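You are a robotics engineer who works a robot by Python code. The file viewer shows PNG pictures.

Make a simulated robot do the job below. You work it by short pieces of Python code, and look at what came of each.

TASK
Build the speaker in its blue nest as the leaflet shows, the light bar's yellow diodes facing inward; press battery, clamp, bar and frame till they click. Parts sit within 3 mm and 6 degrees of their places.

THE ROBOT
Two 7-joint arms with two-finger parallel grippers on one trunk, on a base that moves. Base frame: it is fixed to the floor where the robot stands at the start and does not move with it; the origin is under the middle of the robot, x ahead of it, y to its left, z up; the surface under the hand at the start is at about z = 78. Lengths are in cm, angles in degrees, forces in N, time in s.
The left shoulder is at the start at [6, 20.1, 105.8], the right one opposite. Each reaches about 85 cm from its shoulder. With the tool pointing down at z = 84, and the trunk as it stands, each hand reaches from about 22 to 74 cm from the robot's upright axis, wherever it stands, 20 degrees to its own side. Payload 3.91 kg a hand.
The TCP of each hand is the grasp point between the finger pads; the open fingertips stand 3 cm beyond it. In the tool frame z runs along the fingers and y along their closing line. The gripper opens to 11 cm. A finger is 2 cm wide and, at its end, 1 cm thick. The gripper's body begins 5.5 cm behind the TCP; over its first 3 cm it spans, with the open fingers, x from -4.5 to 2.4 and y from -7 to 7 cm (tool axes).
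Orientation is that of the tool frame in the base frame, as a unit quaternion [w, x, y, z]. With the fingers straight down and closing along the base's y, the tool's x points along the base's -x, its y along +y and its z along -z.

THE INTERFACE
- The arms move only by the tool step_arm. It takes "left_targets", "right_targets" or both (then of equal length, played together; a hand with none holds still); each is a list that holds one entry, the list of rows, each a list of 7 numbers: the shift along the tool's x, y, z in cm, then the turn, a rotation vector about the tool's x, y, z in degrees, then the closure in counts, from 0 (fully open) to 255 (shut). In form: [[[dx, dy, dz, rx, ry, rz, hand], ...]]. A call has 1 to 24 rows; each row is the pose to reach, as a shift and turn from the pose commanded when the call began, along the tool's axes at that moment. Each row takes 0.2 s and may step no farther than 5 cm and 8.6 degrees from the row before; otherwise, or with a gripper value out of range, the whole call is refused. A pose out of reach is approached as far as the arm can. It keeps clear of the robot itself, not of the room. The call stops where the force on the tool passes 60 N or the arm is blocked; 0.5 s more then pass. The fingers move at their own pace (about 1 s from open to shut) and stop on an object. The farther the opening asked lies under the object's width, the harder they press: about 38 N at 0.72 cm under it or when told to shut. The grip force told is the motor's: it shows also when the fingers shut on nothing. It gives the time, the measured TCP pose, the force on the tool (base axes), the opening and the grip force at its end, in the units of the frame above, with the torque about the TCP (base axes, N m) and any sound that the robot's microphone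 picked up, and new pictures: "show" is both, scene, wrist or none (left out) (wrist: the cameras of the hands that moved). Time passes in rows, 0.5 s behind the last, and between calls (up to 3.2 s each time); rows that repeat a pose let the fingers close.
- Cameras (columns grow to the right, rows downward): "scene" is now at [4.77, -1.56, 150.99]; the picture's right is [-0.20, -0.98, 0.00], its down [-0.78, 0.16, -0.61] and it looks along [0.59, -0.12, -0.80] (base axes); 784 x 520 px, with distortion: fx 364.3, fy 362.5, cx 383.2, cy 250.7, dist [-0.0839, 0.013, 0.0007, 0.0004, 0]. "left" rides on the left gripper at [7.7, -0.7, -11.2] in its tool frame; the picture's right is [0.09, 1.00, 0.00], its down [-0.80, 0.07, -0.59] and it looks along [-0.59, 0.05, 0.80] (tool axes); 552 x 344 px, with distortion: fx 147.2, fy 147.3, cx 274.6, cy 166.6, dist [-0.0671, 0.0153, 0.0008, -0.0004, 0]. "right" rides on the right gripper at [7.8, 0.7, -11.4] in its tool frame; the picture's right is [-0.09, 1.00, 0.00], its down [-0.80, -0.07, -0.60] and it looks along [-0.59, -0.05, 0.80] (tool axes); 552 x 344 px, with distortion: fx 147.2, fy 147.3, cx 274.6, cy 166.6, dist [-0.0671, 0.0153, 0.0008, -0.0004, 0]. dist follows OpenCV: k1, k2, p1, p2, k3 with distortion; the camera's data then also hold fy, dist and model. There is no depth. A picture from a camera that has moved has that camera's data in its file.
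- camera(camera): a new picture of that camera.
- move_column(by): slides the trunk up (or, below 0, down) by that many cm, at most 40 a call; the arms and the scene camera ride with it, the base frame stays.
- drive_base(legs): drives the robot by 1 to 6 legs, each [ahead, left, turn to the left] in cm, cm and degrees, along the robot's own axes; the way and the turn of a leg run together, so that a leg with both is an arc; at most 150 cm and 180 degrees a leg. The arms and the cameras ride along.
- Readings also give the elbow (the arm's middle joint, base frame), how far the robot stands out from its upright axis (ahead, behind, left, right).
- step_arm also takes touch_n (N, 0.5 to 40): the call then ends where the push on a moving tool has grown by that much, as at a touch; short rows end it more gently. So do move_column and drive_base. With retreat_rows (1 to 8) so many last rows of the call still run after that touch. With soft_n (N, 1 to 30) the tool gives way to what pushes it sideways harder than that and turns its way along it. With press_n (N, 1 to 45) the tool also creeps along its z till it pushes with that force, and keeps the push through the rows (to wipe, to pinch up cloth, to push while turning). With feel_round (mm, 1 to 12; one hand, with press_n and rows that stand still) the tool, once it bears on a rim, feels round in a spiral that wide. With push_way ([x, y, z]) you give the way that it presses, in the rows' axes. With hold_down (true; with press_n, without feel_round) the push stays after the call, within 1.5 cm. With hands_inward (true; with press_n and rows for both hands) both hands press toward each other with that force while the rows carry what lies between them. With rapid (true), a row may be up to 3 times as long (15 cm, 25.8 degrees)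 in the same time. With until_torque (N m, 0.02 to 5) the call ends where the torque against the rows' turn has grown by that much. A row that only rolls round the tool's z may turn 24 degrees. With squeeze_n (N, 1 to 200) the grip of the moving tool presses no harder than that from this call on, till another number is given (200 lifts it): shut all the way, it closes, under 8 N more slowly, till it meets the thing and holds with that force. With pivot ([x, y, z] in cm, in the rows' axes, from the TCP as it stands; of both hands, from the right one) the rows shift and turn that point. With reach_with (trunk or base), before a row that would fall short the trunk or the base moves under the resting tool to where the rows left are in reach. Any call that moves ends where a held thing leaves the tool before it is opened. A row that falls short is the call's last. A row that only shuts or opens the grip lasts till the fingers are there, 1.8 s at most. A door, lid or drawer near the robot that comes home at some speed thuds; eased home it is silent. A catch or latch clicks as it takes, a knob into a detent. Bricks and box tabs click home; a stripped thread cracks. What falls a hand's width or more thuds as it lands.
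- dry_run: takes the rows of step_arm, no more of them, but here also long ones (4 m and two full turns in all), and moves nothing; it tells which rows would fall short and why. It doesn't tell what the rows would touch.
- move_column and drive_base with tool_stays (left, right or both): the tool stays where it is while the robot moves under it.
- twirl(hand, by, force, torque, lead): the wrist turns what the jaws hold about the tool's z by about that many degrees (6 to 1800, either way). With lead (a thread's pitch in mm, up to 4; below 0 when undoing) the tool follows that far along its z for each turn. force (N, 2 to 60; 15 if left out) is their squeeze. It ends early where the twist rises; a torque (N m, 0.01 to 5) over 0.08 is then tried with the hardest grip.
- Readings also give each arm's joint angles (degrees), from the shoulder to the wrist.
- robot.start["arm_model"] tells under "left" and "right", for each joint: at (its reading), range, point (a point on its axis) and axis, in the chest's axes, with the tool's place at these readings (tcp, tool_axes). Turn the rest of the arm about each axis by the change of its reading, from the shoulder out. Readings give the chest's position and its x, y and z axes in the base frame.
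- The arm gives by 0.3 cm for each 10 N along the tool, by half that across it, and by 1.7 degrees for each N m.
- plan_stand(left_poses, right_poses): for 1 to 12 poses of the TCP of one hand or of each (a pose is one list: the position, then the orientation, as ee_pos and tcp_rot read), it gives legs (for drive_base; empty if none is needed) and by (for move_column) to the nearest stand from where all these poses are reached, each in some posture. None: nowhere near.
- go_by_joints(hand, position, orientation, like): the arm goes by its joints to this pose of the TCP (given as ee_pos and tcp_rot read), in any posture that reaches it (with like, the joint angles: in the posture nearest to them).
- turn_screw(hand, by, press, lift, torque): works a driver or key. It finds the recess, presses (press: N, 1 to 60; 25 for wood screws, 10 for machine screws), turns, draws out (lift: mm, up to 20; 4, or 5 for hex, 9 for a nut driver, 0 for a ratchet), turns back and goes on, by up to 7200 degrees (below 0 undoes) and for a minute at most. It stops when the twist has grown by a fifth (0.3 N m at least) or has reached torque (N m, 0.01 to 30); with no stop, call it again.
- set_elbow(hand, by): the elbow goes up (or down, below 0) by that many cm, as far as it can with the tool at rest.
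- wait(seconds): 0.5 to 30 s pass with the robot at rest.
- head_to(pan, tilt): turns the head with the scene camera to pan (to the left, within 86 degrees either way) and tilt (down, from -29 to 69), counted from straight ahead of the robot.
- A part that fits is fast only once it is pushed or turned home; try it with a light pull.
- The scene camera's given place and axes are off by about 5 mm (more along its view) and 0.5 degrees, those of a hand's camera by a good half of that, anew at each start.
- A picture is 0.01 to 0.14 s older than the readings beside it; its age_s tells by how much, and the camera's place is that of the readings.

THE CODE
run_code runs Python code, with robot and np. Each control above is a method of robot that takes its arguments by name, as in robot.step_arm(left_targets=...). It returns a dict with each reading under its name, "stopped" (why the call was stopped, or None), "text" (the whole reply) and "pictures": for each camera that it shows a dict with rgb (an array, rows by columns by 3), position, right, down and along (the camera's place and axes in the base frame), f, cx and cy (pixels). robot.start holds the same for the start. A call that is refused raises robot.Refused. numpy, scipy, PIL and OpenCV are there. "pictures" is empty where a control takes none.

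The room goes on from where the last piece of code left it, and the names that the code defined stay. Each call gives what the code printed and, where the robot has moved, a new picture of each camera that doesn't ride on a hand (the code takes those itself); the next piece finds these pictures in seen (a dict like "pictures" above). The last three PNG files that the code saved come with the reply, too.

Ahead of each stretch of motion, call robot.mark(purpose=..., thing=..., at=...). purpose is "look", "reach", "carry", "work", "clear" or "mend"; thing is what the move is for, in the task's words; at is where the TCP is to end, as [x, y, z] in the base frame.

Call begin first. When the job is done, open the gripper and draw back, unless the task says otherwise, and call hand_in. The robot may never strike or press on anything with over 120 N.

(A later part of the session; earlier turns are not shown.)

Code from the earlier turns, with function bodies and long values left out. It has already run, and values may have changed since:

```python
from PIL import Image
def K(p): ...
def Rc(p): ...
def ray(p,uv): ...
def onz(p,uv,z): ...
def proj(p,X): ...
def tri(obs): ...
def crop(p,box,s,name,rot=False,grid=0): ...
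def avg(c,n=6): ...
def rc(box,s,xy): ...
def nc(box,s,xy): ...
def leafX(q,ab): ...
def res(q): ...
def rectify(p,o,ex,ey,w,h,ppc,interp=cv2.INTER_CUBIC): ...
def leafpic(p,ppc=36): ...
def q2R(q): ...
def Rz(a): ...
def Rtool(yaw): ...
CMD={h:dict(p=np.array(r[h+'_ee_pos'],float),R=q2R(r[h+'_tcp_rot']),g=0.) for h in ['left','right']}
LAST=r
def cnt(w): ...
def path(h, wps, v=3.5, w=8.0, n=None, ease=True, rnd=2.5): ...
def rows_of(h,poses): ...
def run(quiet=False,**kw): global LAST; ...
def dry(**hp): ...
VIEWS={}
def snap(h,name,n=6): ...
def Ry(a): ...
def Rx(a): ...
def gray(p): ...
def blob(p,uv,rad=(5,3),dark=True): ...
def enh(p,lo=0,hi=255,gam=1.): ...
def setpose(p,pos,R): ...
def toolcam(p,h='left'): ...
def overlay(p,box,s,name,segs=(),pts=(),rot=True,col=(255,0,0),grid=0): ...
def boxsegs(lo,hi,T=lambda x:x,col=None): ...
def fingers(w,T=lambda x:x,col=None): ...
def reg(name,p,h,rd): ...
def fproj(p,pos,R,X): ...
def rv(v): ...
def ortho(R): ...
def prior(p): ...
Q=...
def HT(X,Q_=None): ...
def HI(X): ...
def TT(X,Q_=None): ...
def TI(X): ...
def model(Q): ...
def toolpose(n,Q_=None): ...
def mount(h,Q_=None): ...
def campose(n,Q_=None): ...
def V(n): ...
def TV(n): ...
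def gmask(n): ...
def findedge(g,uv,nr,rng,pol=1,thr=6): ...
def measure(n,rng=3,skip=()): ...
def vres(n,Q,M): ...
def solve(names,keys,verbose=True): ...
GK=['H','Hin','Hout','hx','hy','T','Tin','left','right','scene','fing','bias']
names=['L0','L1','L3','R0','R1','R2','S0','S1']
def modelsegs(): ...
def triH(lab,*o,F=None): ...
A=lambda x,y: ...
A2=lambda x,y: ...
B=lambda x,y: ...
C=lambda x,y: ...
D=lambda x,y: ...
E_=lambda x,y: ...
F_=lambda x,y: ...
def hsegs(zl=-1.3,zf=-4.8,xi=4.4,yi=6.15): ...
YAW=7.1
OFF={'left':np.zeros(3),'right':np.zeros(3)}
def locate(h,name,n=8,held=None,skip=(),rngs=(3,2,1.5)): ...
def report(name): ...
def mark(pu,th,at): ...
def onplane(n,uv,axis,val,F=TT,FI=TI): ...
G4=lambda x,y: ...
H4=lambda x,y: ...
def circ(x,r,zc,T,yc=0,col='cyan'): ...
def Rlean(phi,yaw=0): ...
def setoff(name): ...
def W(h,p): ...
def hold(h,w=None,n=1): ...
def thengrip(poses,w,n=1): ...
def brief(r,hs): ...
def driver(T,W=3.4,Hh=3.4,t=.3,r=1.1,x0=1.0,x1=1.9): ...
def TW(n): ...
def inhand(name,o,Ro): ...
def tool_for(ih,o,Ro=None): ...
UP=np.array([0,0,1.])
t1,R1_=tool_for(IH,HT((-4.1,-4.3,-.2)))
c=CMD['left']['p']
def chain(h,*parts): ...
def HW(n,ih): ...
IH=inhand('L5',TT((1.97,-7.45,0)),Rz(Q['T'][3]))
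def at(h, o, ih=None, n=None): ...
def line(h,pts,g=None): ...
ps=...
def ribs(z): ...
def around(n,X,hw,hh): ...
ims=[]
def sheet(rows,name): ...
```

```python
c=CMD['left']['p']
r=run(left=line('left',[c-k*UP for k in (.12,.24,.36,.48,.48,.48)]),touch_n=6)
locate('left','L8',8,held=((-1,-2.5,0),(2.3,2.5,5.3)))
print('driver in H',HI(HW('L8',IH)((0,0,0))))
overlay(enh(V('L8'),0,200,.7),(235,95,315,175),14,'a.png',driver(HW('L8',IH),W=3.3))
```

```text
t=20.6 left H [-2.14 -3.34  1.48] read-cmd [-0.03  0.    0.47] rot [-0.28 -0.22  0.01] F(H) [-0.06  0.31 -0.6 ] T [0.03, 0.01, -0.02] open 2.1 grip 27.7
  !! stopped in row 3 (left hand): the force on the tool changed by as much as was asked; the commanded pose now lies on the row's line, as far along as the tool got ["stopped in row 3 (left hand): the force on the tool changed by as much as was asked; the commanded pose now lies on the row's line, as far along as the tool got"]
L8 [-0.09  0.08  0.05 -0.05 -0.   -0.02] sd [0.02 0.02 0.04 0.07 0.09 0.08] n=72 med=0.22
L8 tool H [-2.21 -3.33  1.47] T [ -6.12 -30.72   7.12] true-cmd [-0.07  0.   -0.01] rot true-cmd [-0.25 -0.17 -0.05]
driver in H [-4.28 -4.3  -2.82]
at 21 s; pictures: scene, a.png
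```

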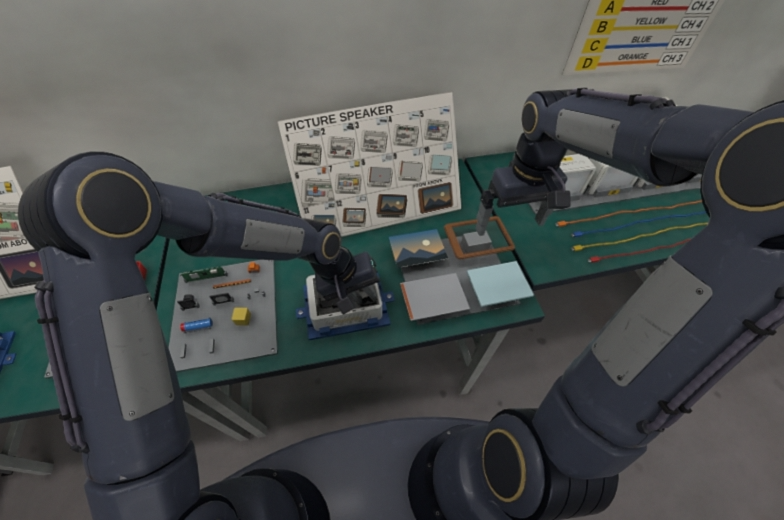

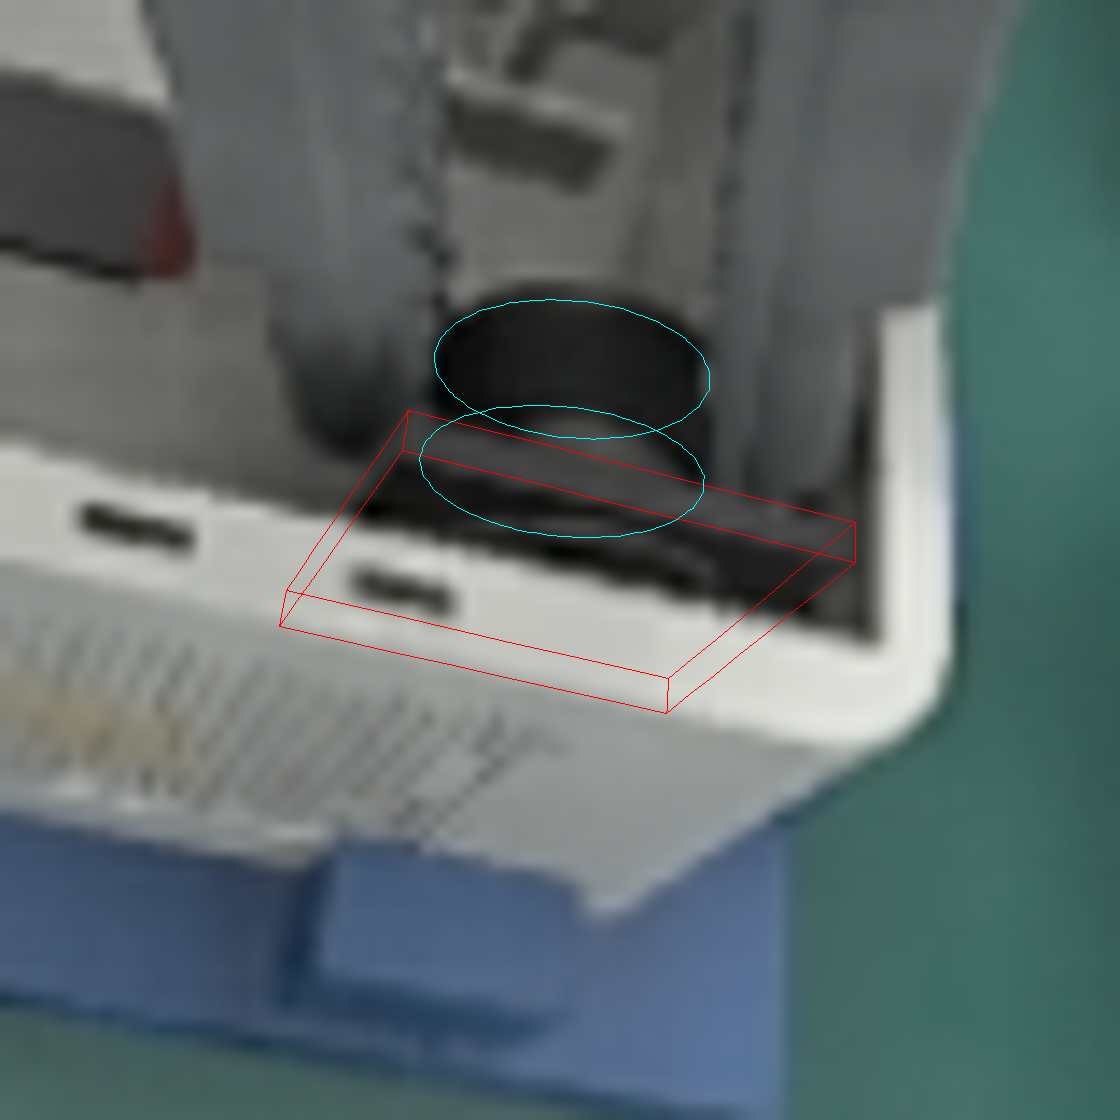

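```python
c=CMD['left']['p'].copy()
r=run(left=line('left',[c-k*UP for k in (.15,.27,.27,.27)]))
def contact(h,n=8):
    Fs=[];Ts=[]
    for i in range(n):
        q=robot.camera(camera=h)
        if h+'_wrist_force' not in q: print(q.keys());q=LAST
        Fs.append(q[h+'_wrist_force']);Ts.append(q[h+'_wrist_torque'])
    F=np.mean(Fs,0)@Rz(YAW);T=np.mean(Ts,0)@Rz(YAW)*100
    print('F',F,'+-',np.std(Fs,0),'T Ncm',T,'+-',np.std(Ts,0)*100);return F,T
F,T=contact('left',1)
for z in (-2.1,-3.5,-4.3): print(z,'r',(z*F[0]-T[1])/F[2],(T[0]+z*F[1])/F[2])
```

```text
t=21.4 left H [-2.13 -3.33  1.45] read-cmd [0.01 0.01 0.24] rot [-0.5  -0.25 -0.1 ] F(H) [-0.35  2.87  6.2 ] T [-0.07, 0.05, -0.05] open 2.11 grip 27.8
  !! None ['left_mean force: [-0.61, 2.01, 6.24]', 'right_mean force: [0.09, 0.39, -0.16]']
dict_keys(['stopped', 'text', 'taken', 'pictures'])
F [-0.35  2.87  6.2 ] +- [0. 0. 0.] T Ncm [-6.33  5.83 -5.  ] +- [0. 0. 0.]
-2.1 r -0.8217610905086002 -1.9911164753340573
-3.5 r -0.7430566533626248 -2.638063353352895
-4.3 r -0.6980826892792102 -3.007747283649375
at 21 s; pictures: scene
```

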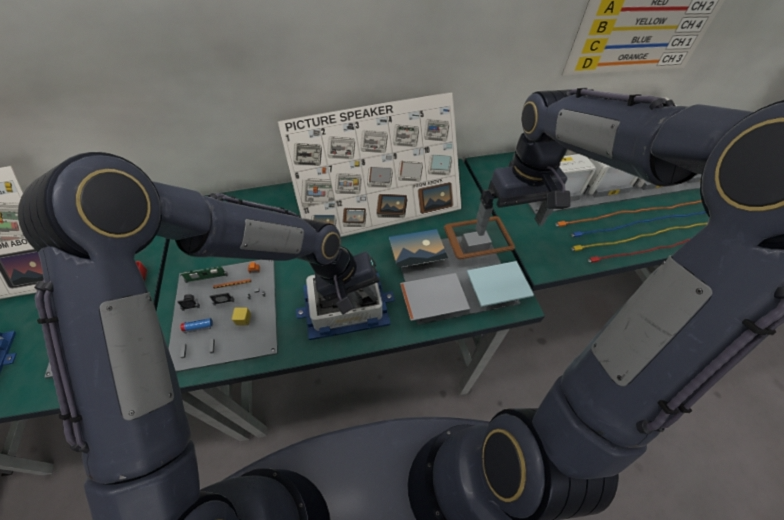

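```python
rs=[r]+[robot.wait(seconds=0.5) for i in range(3)]
print([q['left_wrist_force'] for q in rs],[q['left_wrist_torque'] for q in rs])
LAST=rs[-1]
F=np.mean([q['left_wrist_force'] for q in rs],0)@Rz(YAW);T=np.mean([q['left_wrist_torque'] for q in rs],0)@Rz(YAW)*100;print(F,T)
locate('left','L9',16,held=((-1,-2.5,0),(2.3,2.5,5.3)));print('driver in H',HI(HW('L9',IH)((0,0,0))))
overlay(enh(V('L9'),0,90,.7),(235,105,315,175),16,'a.png',fingers(2.15,TW('L9'),'yellow')+ribs(-2.1)+hsegs(-1.0)[:2]);crop(enh(V('L9'),0,90,.7),(235,105,315,175),16,'b.png',rot=True)
Sx=avg('scene');crop(enh(Sx,0,150,.7),(330,265,400,335),16,'c.png')
```

```text
[[-0.7, 2.8, 6.2], [-1.3, 2.7, 6.1], [-0.9, 2.0, 6.4], [-1.7, 3.0, 7.0]] [[-0.07, 0.05, -0.05], [-0.07, 0.06, -0.06], [-0.09, 0.07, -0.08], [-0.1, 0.02, -0.07]]
[-0.82  2.75  6.43] [-7.57  5.98 -6.5 ]
L9 [ 0.02  0.02  0.02 -0.11 -0.01 -0.03] sd [0.02 0.02 0.04 0.07 0.09 0.08] n=72 med=0.20
L9 tool H [-2.2  -3.32  1.45] T [ -6.11 -30.71   7.09] true-cmd [-0.06  0.02  0.23] rot true-cmd [-0.52 -0.21 -0.15]
driver in H [-4.27 -4.3  -2.84]
at 23 s; pictures: scene, a.png, b.png, c.png
```

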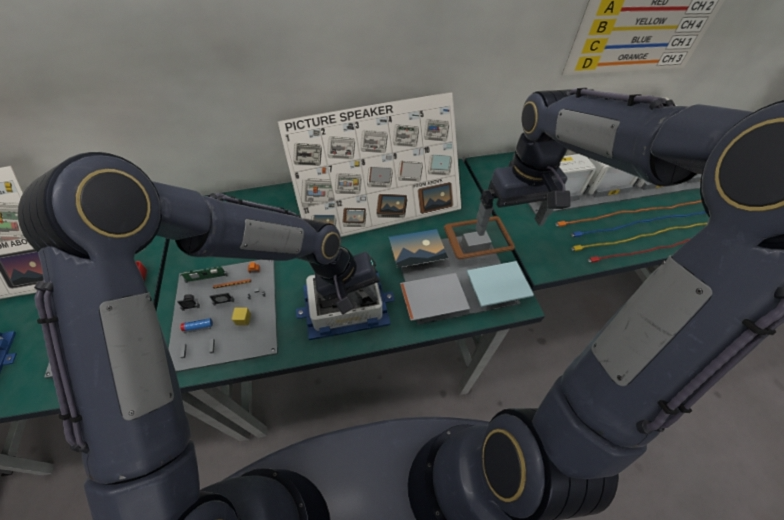

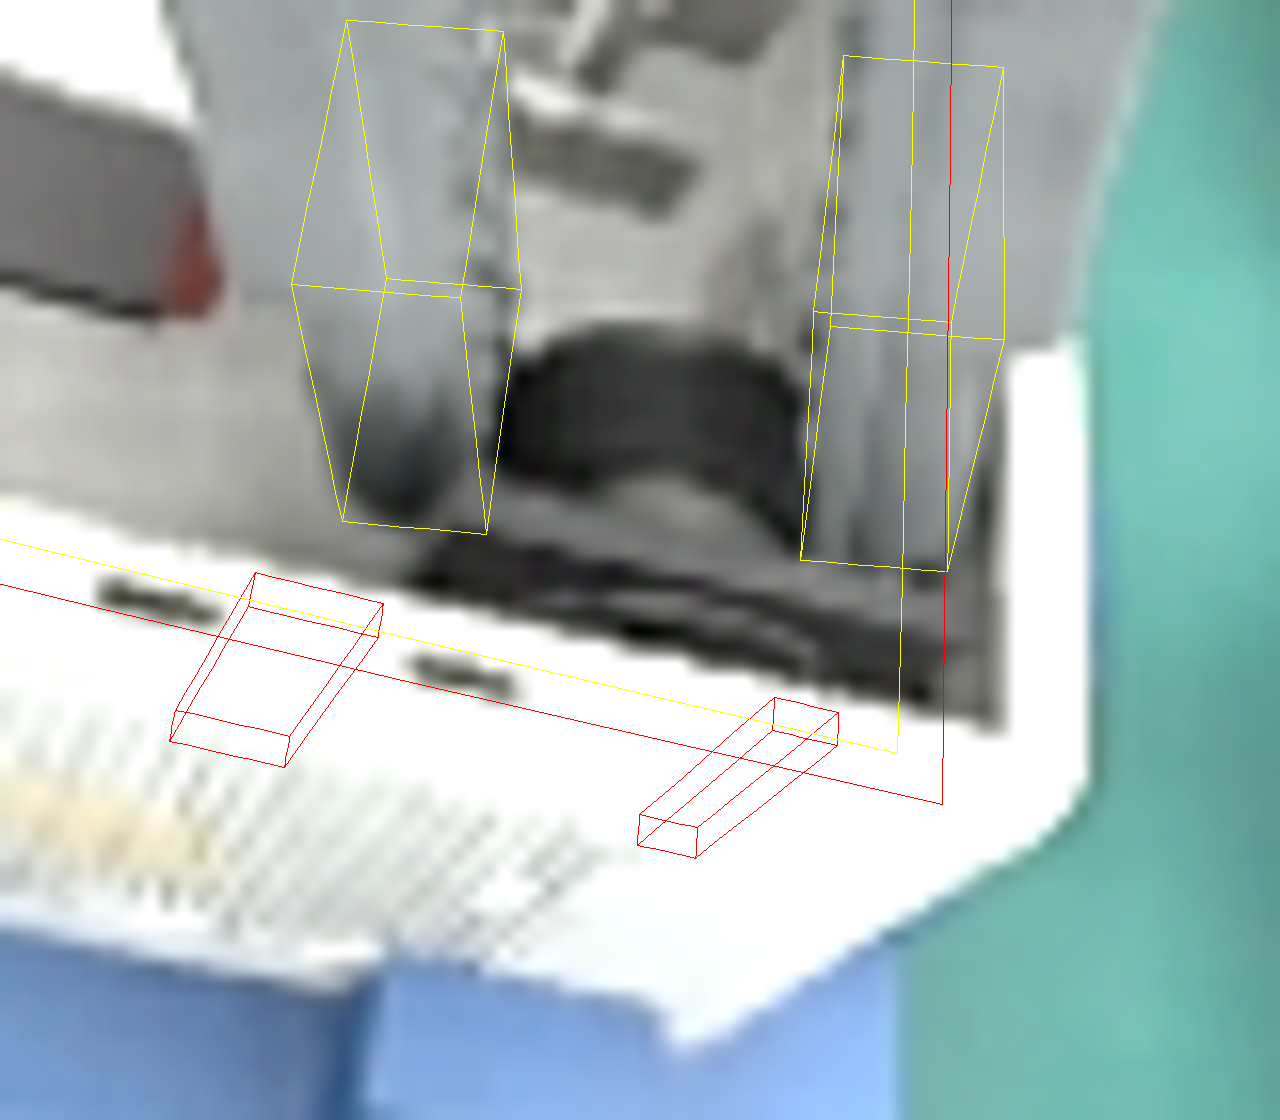

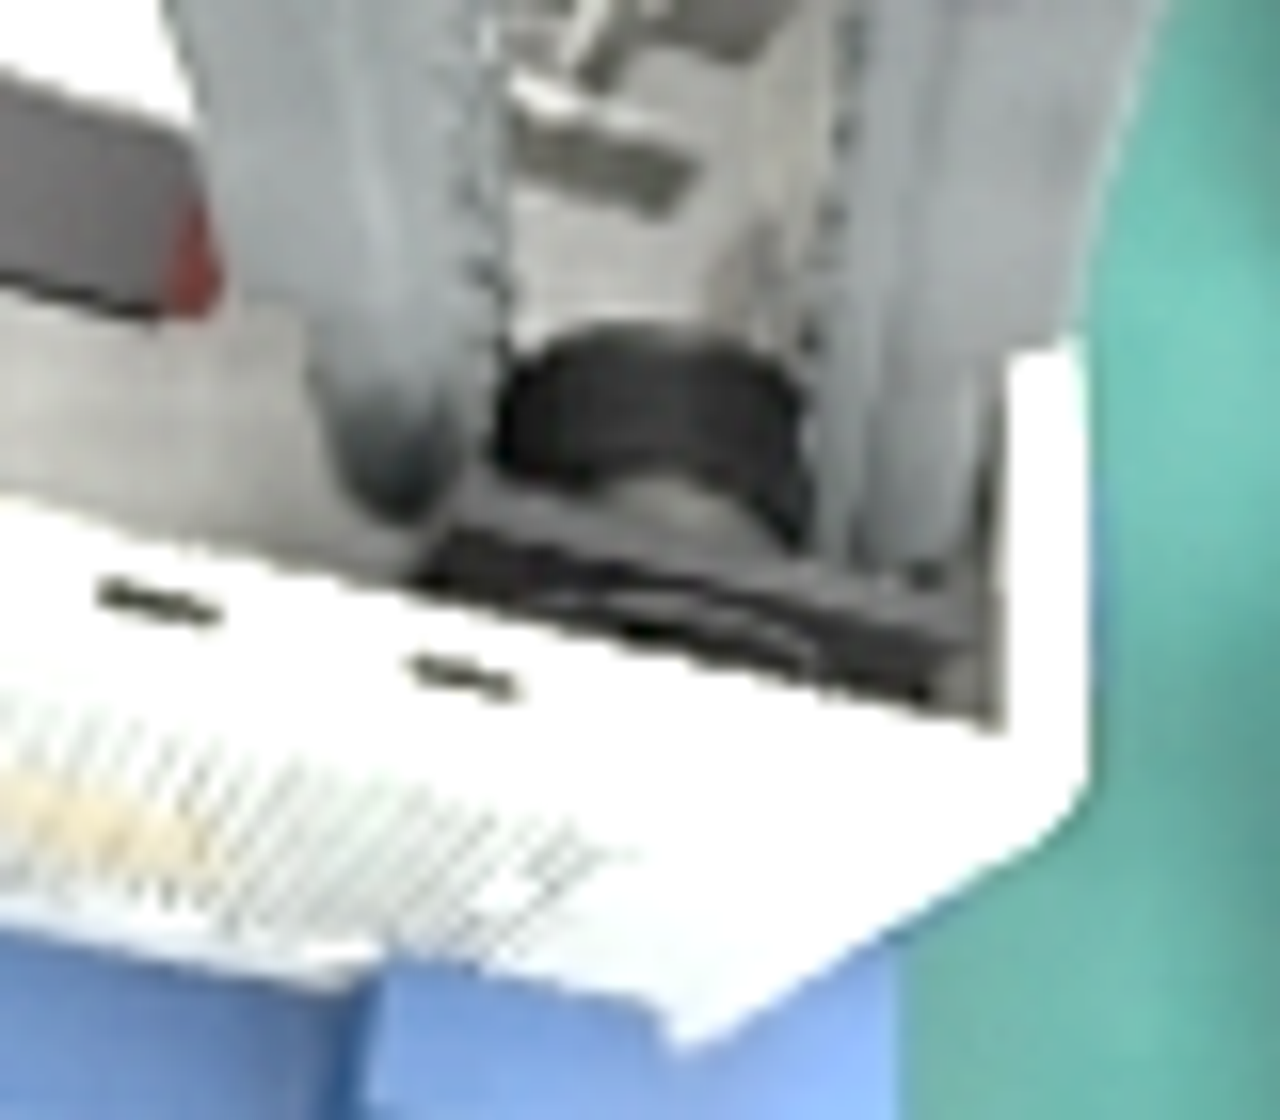

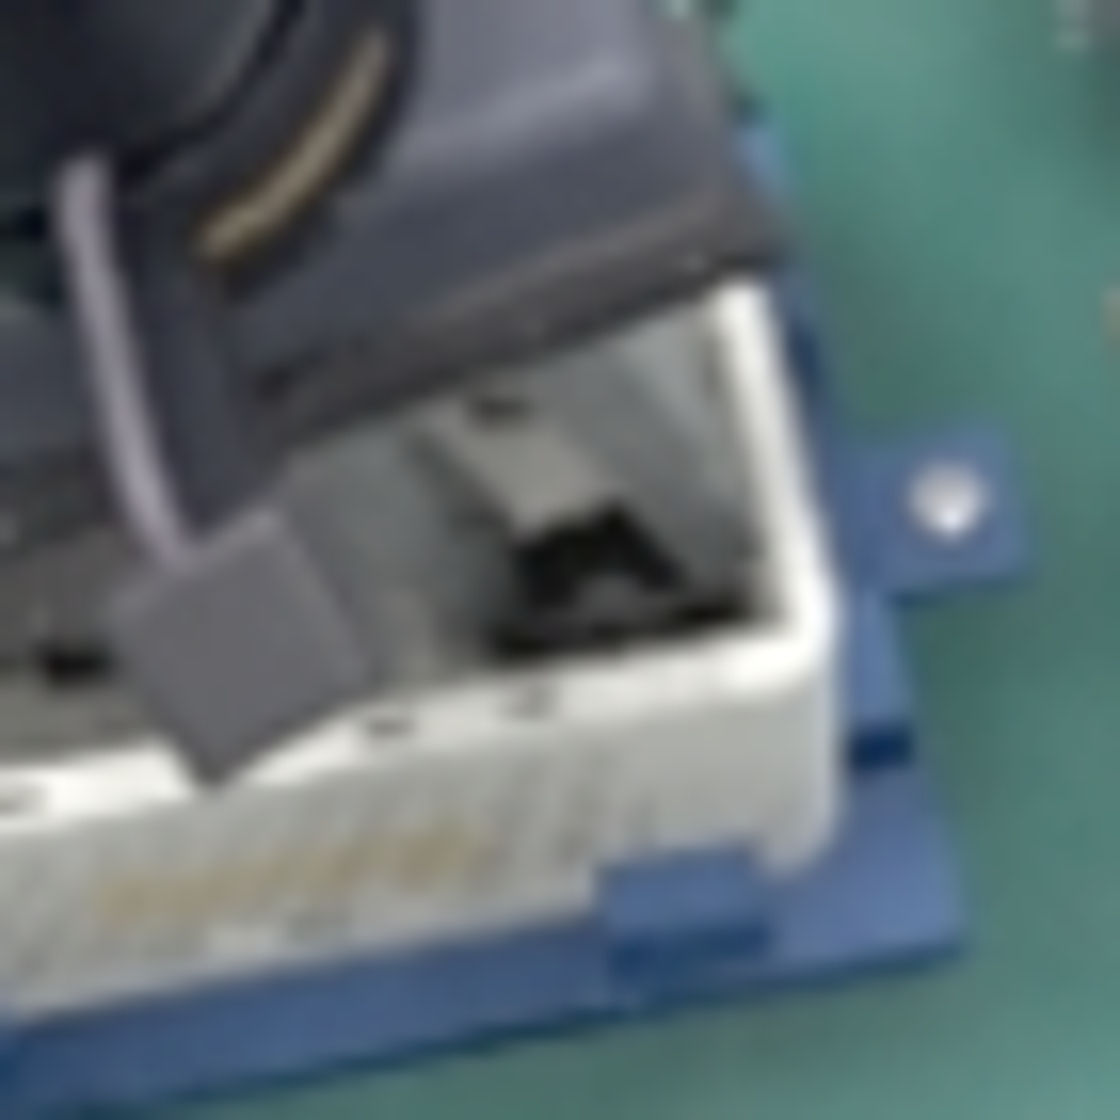

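```python
def Hd(v): return Rz(Q['H'][3])@np.array(v,float)
p1=c+Hd((0,.1,.03))
mark('clear','first speaker driver',p1+5*UP)
r=run(left=thengrip(line('left',[p1,p1]),2.7))
locate('left','L10',8);setoff('L10')
overlay(enh(V('L10'),0,120,.7),(235,105,315,175),16,'a.png',driver(lambda X:HT(X+[-4.28,-4.25,-4.8]),W=3.3));crop(enh(V('L10'),0,120,.7),(235,105,315,175),16,'b.png',rot=True)
```

```text
t=24.0 left H [-2.01 -3.26  1.44] read-cmd [ 0.13  0.   -0.07] rot [ 0.3  -0.07 -0.01] F(H) [ 0.22  3.4  -0.8 ] T [0.11, -0.01, 0.02] open 2.65 grip 0.0
  !! None ['left_mean force: [-0.15, 1.22, -0.77]', 'right_mean force: [-0.19, 0.13, 0.01]']
L10 [-0.12  0.06  0.01 -0.06  0.02 -0.02] sd [0.01 0.01 0.02 0.06 0.09 0.07] n=93 med=0.22
L10 tool H [-2.17 -3.14  1.44] T [ -6.09 -30.53   7.09] true-cmd [-0.05  0.1  -0.07] rot true-cmd [ 0.11 -0.   -0.08]
at 24 s; pictures: scene, a.png, b.png
```

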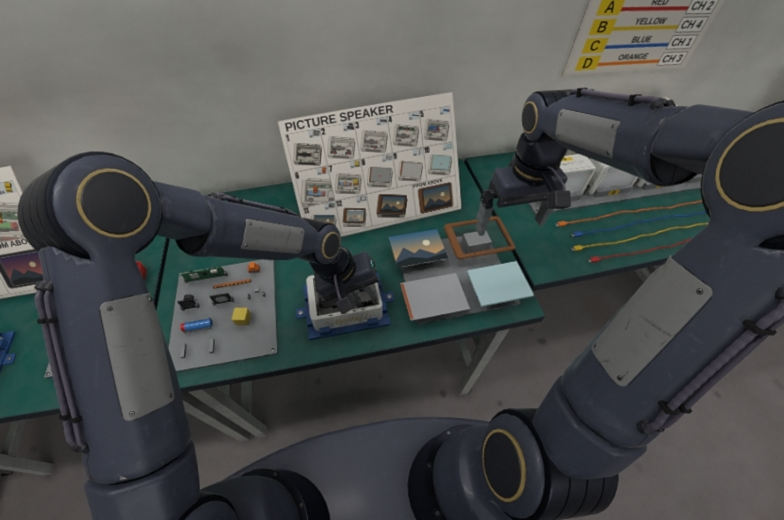

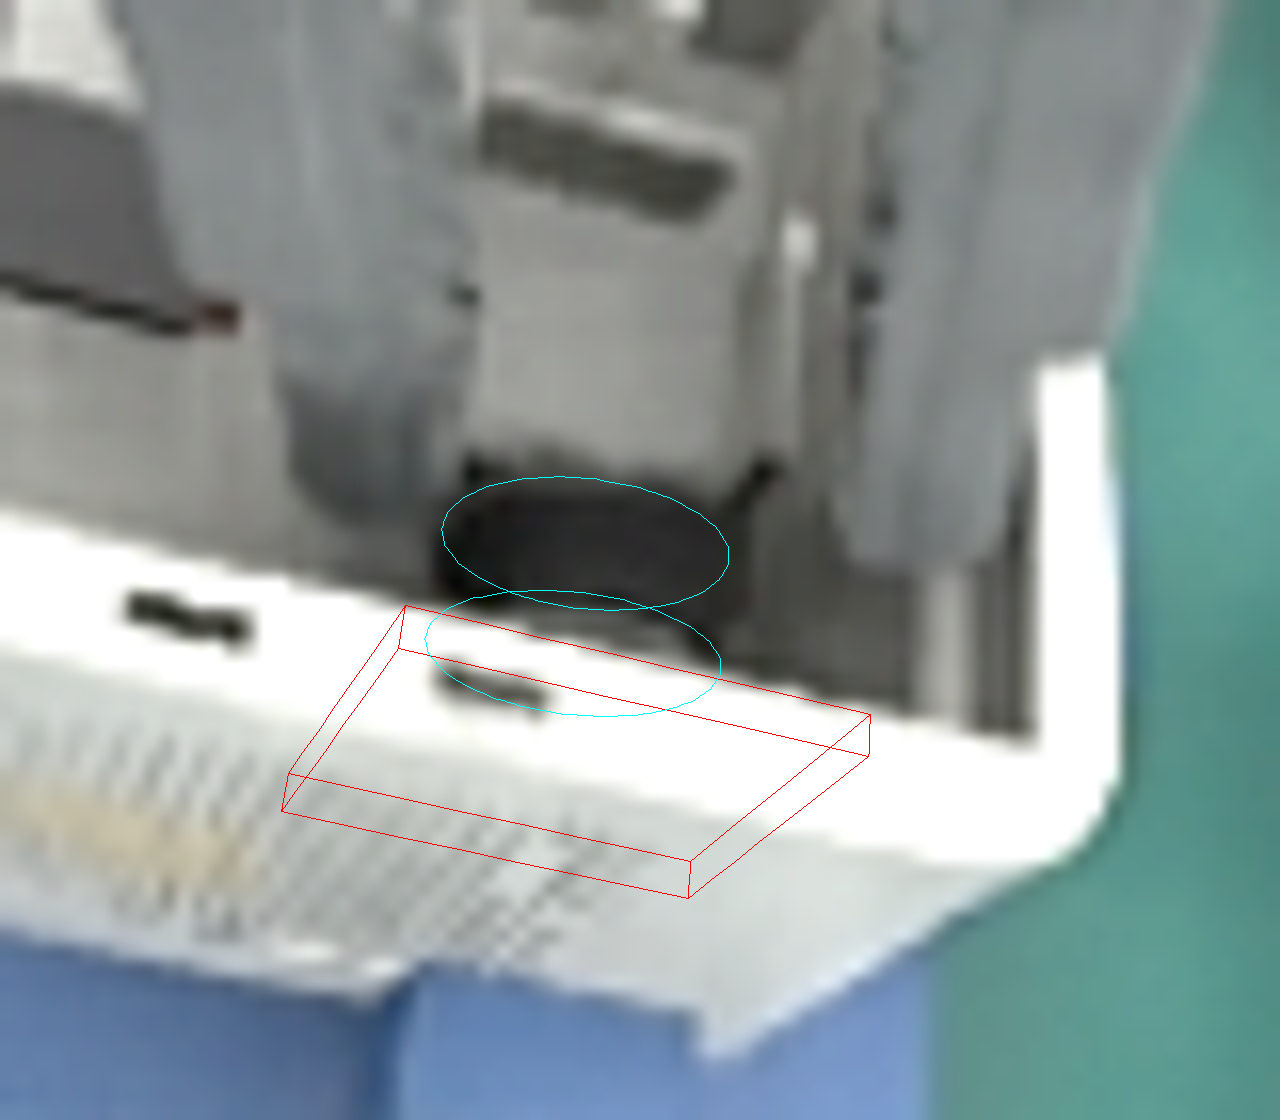

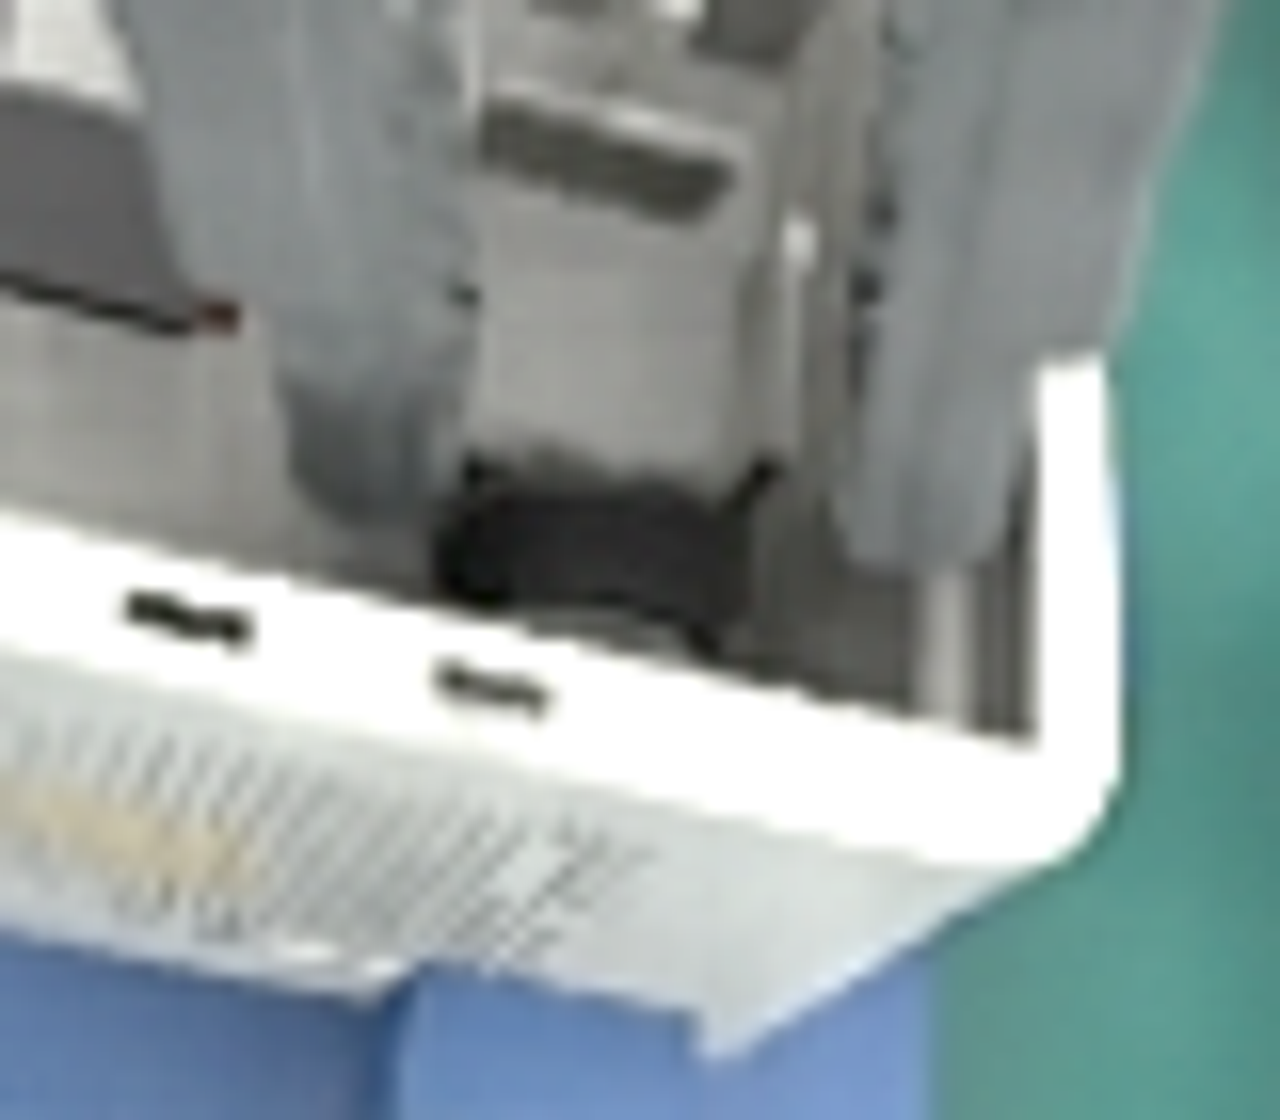

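```python
OFF['left']=np.array([-.03,-.02,0.])
c=CMD['left']['p'].copy()
Rg=Rlean(20);ax=TT((4.05,7.5,1.7));g=ax-2.72*Rg[:,2]
mark('reach','second speaker driver',g)
ps=chain('left',([(c+Hd((0,.6,1.6)),None,None)],dict(n=1)),([(W('left',HT((-1,2,6))),Rlean(-10),3.4),(W('left',TT((2,-14,11))),Rlean(4),None),(W('left',TT((4.05,3.5,9))),Rg,None),(W('left',g-2.2*Rg[:,2]),None,None)],dict(v=3.6,rnd=2)))
r=run(left=ps)
locate('left','L11',8);setoff('L11')
overlay(enh(V('L11'),0,150,.7),(235,95,315,175),14,'a.png',driver(lambda X:TT(X+[1.97,7.5,0]),W=3.3))
crop(enh(V('L11'),0,150,.7),(150,100,330,190),8,'b.png',rot=True)
```

```text
t=27.3 left H [ 8.15 33.13  0.82] read-cmd [ 0.12 -0.07  0.14] rot [-0.04  0.05 -0.11] F(H) [ 0.24 -1.34  0.5 ] T [-0.02, -0.01, 0.0] open 3.39 grip 0.1
L11 [-0.04 -0.13 -0.01 -0.04  0.   -0.04] sd [0.07 0.03 0.03 0.11 0.1  0.1 ] n=31 med=0.12
L11 tool H [ 8.1  32.97  0.82] T [4.14 5.6  6.46] true-cmd [ 0.09 -0.23  0.14] rot true-cmd [-0.15 -0.01 -0.19]
at 27 s; pictures: scene, a.png, b.png
```

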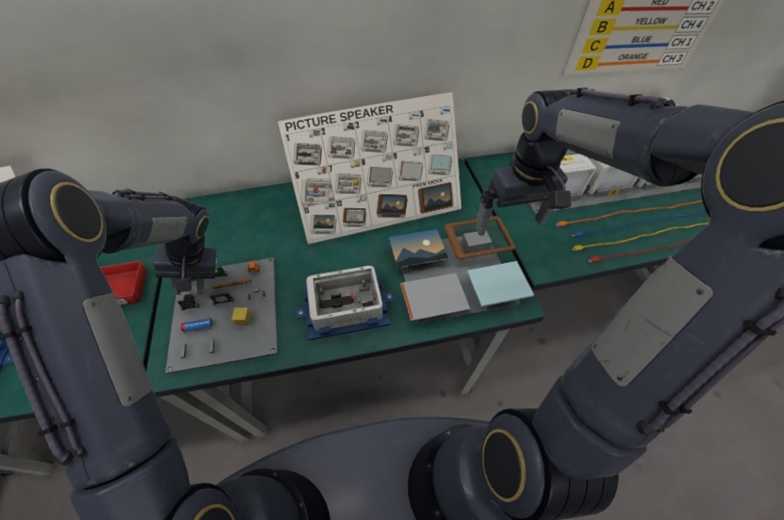

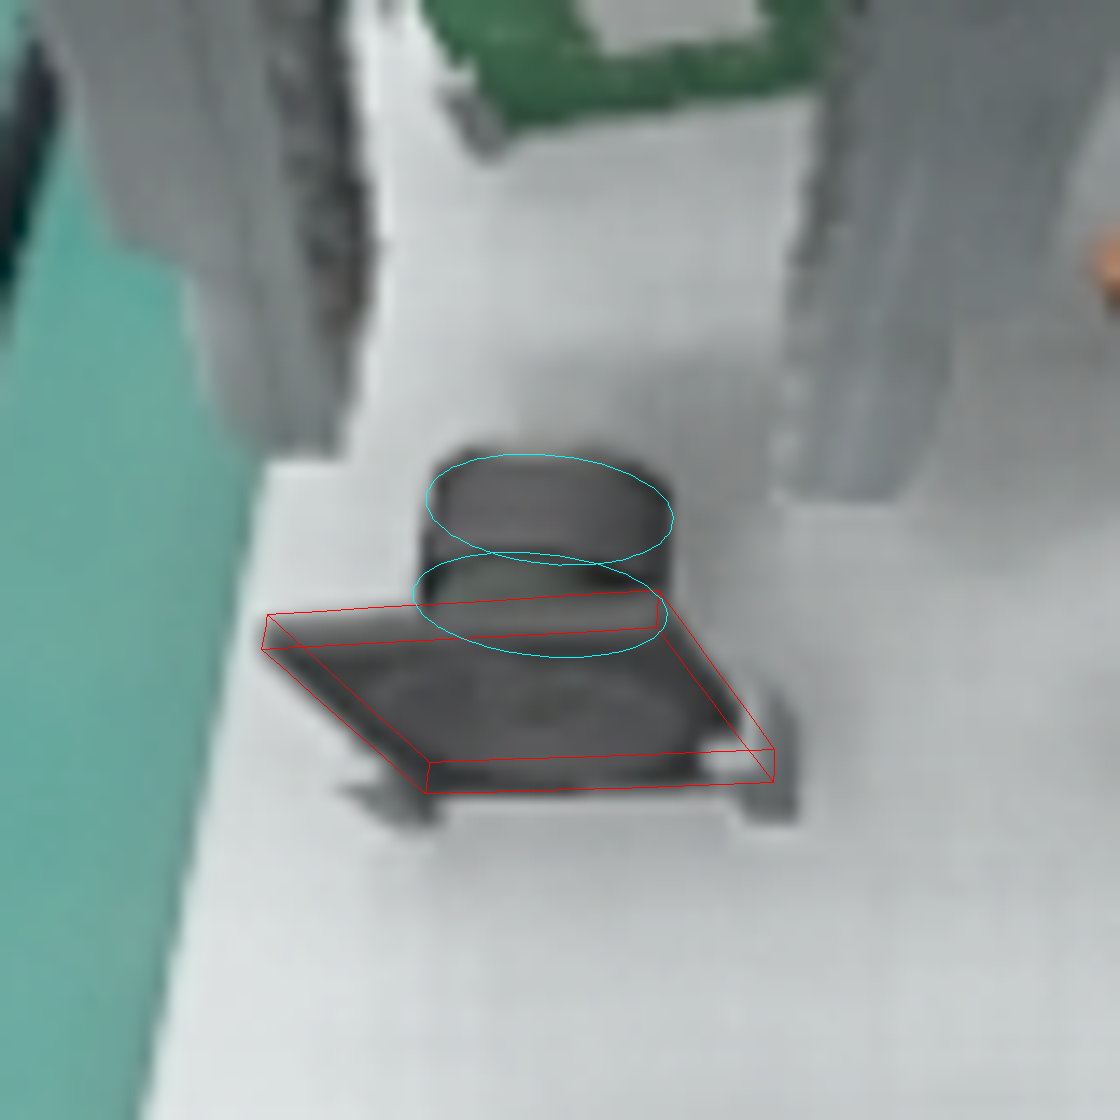

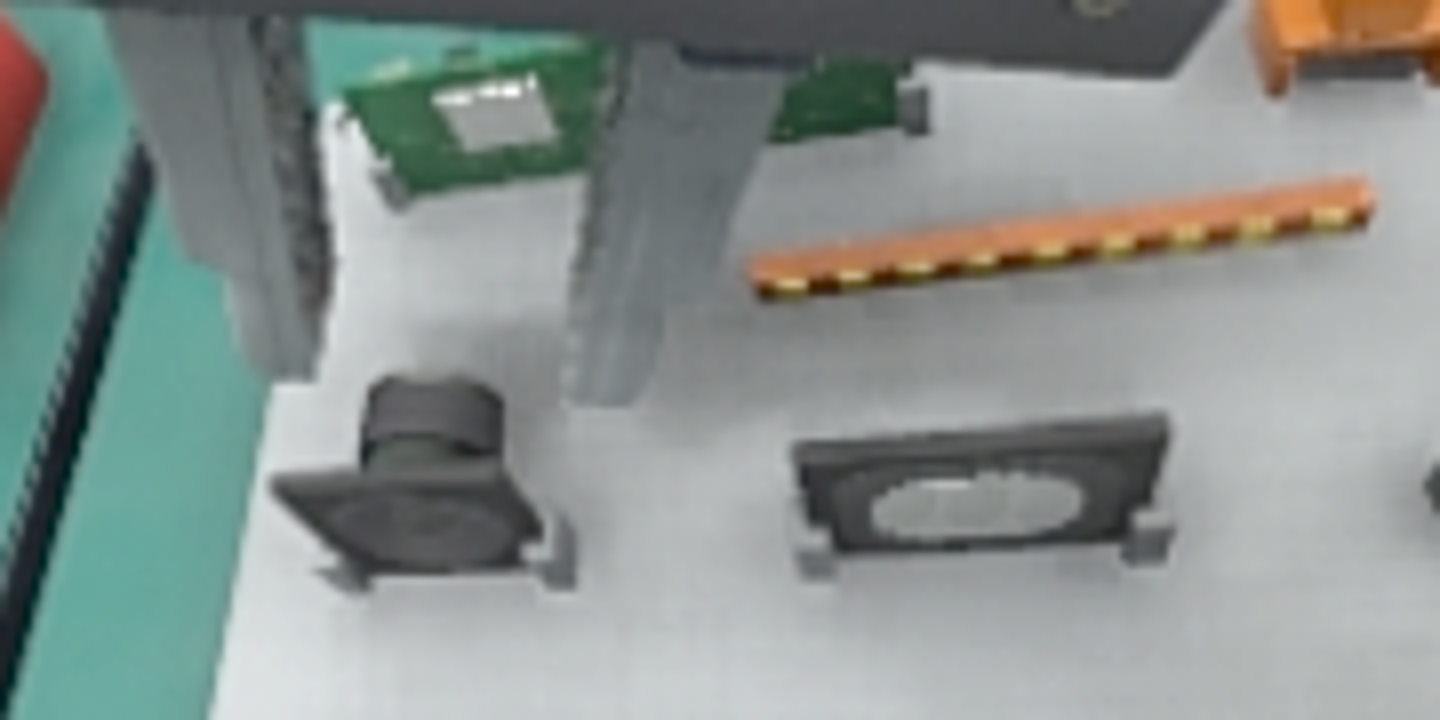

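```python
OFF['left']=np.array([.1,-.17,.12])
ps=path('left',[(W('left',g),None,None)],n=3)
r=run(left=thengrip(ps+[ps[-1]],0),squeeze_n=30)
locate('left','L12',8,held=((-1,-2.5,0),(2.5,2.5,5.5)))
overlay(enh(V('L12'),0,150,.7),(235,95,315,175),14,'a.png',driver(lambda X:TT(X+[1.95,7.48,0]),W=3.3))
assert 2.0<r['left_opening']<2.25
IH=inhand('L12',TT((1.95,7.48,0)),Rz(Q['T'][3]));print(IH[0])
OFF['left']=np.array([-.02,0.,.03])
t1,R1_=tool_for(IH,HT((-4.12,4.28,-.1)))
mark('carry','second speaker driver',t1-2.7*UP)
c=CMD['left']['p']
ps=chain('left',([(c+1.4*UP,None,None)],dict(n=2)),([(c+7.3*UP,None,None),(W('left',t1+2.2*UP),R1_,None),(W('left',t1),None,None)],dict(v=3.3,rnd=2)))
r=run(left=ps)
locate('left','L13',10,held=((-1,-2.5,0),(2.3,2.5,5.3)))
print('driver in H',HI(HW('L13',IH)((0,0,0))))
overlay(enh(V('L13'),0,150,.7),(235,95,315,175),14,'b.png',driver(HW('L13',IH),W=3.3));overlay(enh(V('L13'),0,220,.8),(100,70,340,200),6,'c.png',modelsegs()+driver(lambda X:HT(X+[-4.28,-4.3,-4.8]),W=3.3))
```

```text
t=29.2 left H [ 7.92 34.03 -1.34] read-cmd [ 0.   -0.1   0.17] rot [ 0.07  0.16 -0.09] F(H) [ 0.26 -0.33  1.6 ] T [0.03, 0.0, -0.01] open 2.09 grip 27.7
  !! None ['left_mean force: [0.06, 0.24, 0.89]', 'right_mean force: [0.0, 0.14, 0.02]']
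L12 [-0.04 -0.18 -0.05 -0.04 -0.01 -0.04] sd [0.07 0.03 0.03 0.11 0.11 0.1 ] n=25 med=0.12
L12 tool H [ 7.84 33.88 -1.38] T [3.88 6.51 4.26] true-cmd [-0.06 -0.25  0.12] rot true-cmd [-0.01  0.16 -0.11]
[ 1.92 -0.55  4.34]
t=32.9 left H [-2.14  3.1   4.21] read-cmd [ 0.05 -0.2   0.08] rot [ 0.08 -0.02  0.09] F(H) [-0.12 -0.19 -0.4 ] T [-0.02, -0.01, -0.01] open 2.08 grip 28.0
L13 [ 0.01 -0.16  0.05  0.07  0.01 -0.09] sd [0.01 0.01 0.03 0.06 0.11 0.05] n=130 med=0.20
L13 tool H [-2.24  2.94  4.23] T [ -6.16 -24.45   9.87] true-cmd [-0.02 -0.37  0.1 ] rot true-cmd [ 0.06  0.04 -0.02]
driver in H [-4.17  3.92 -0.03]
at 33 s; pictures: scene, a.png, b.png, c.png
```

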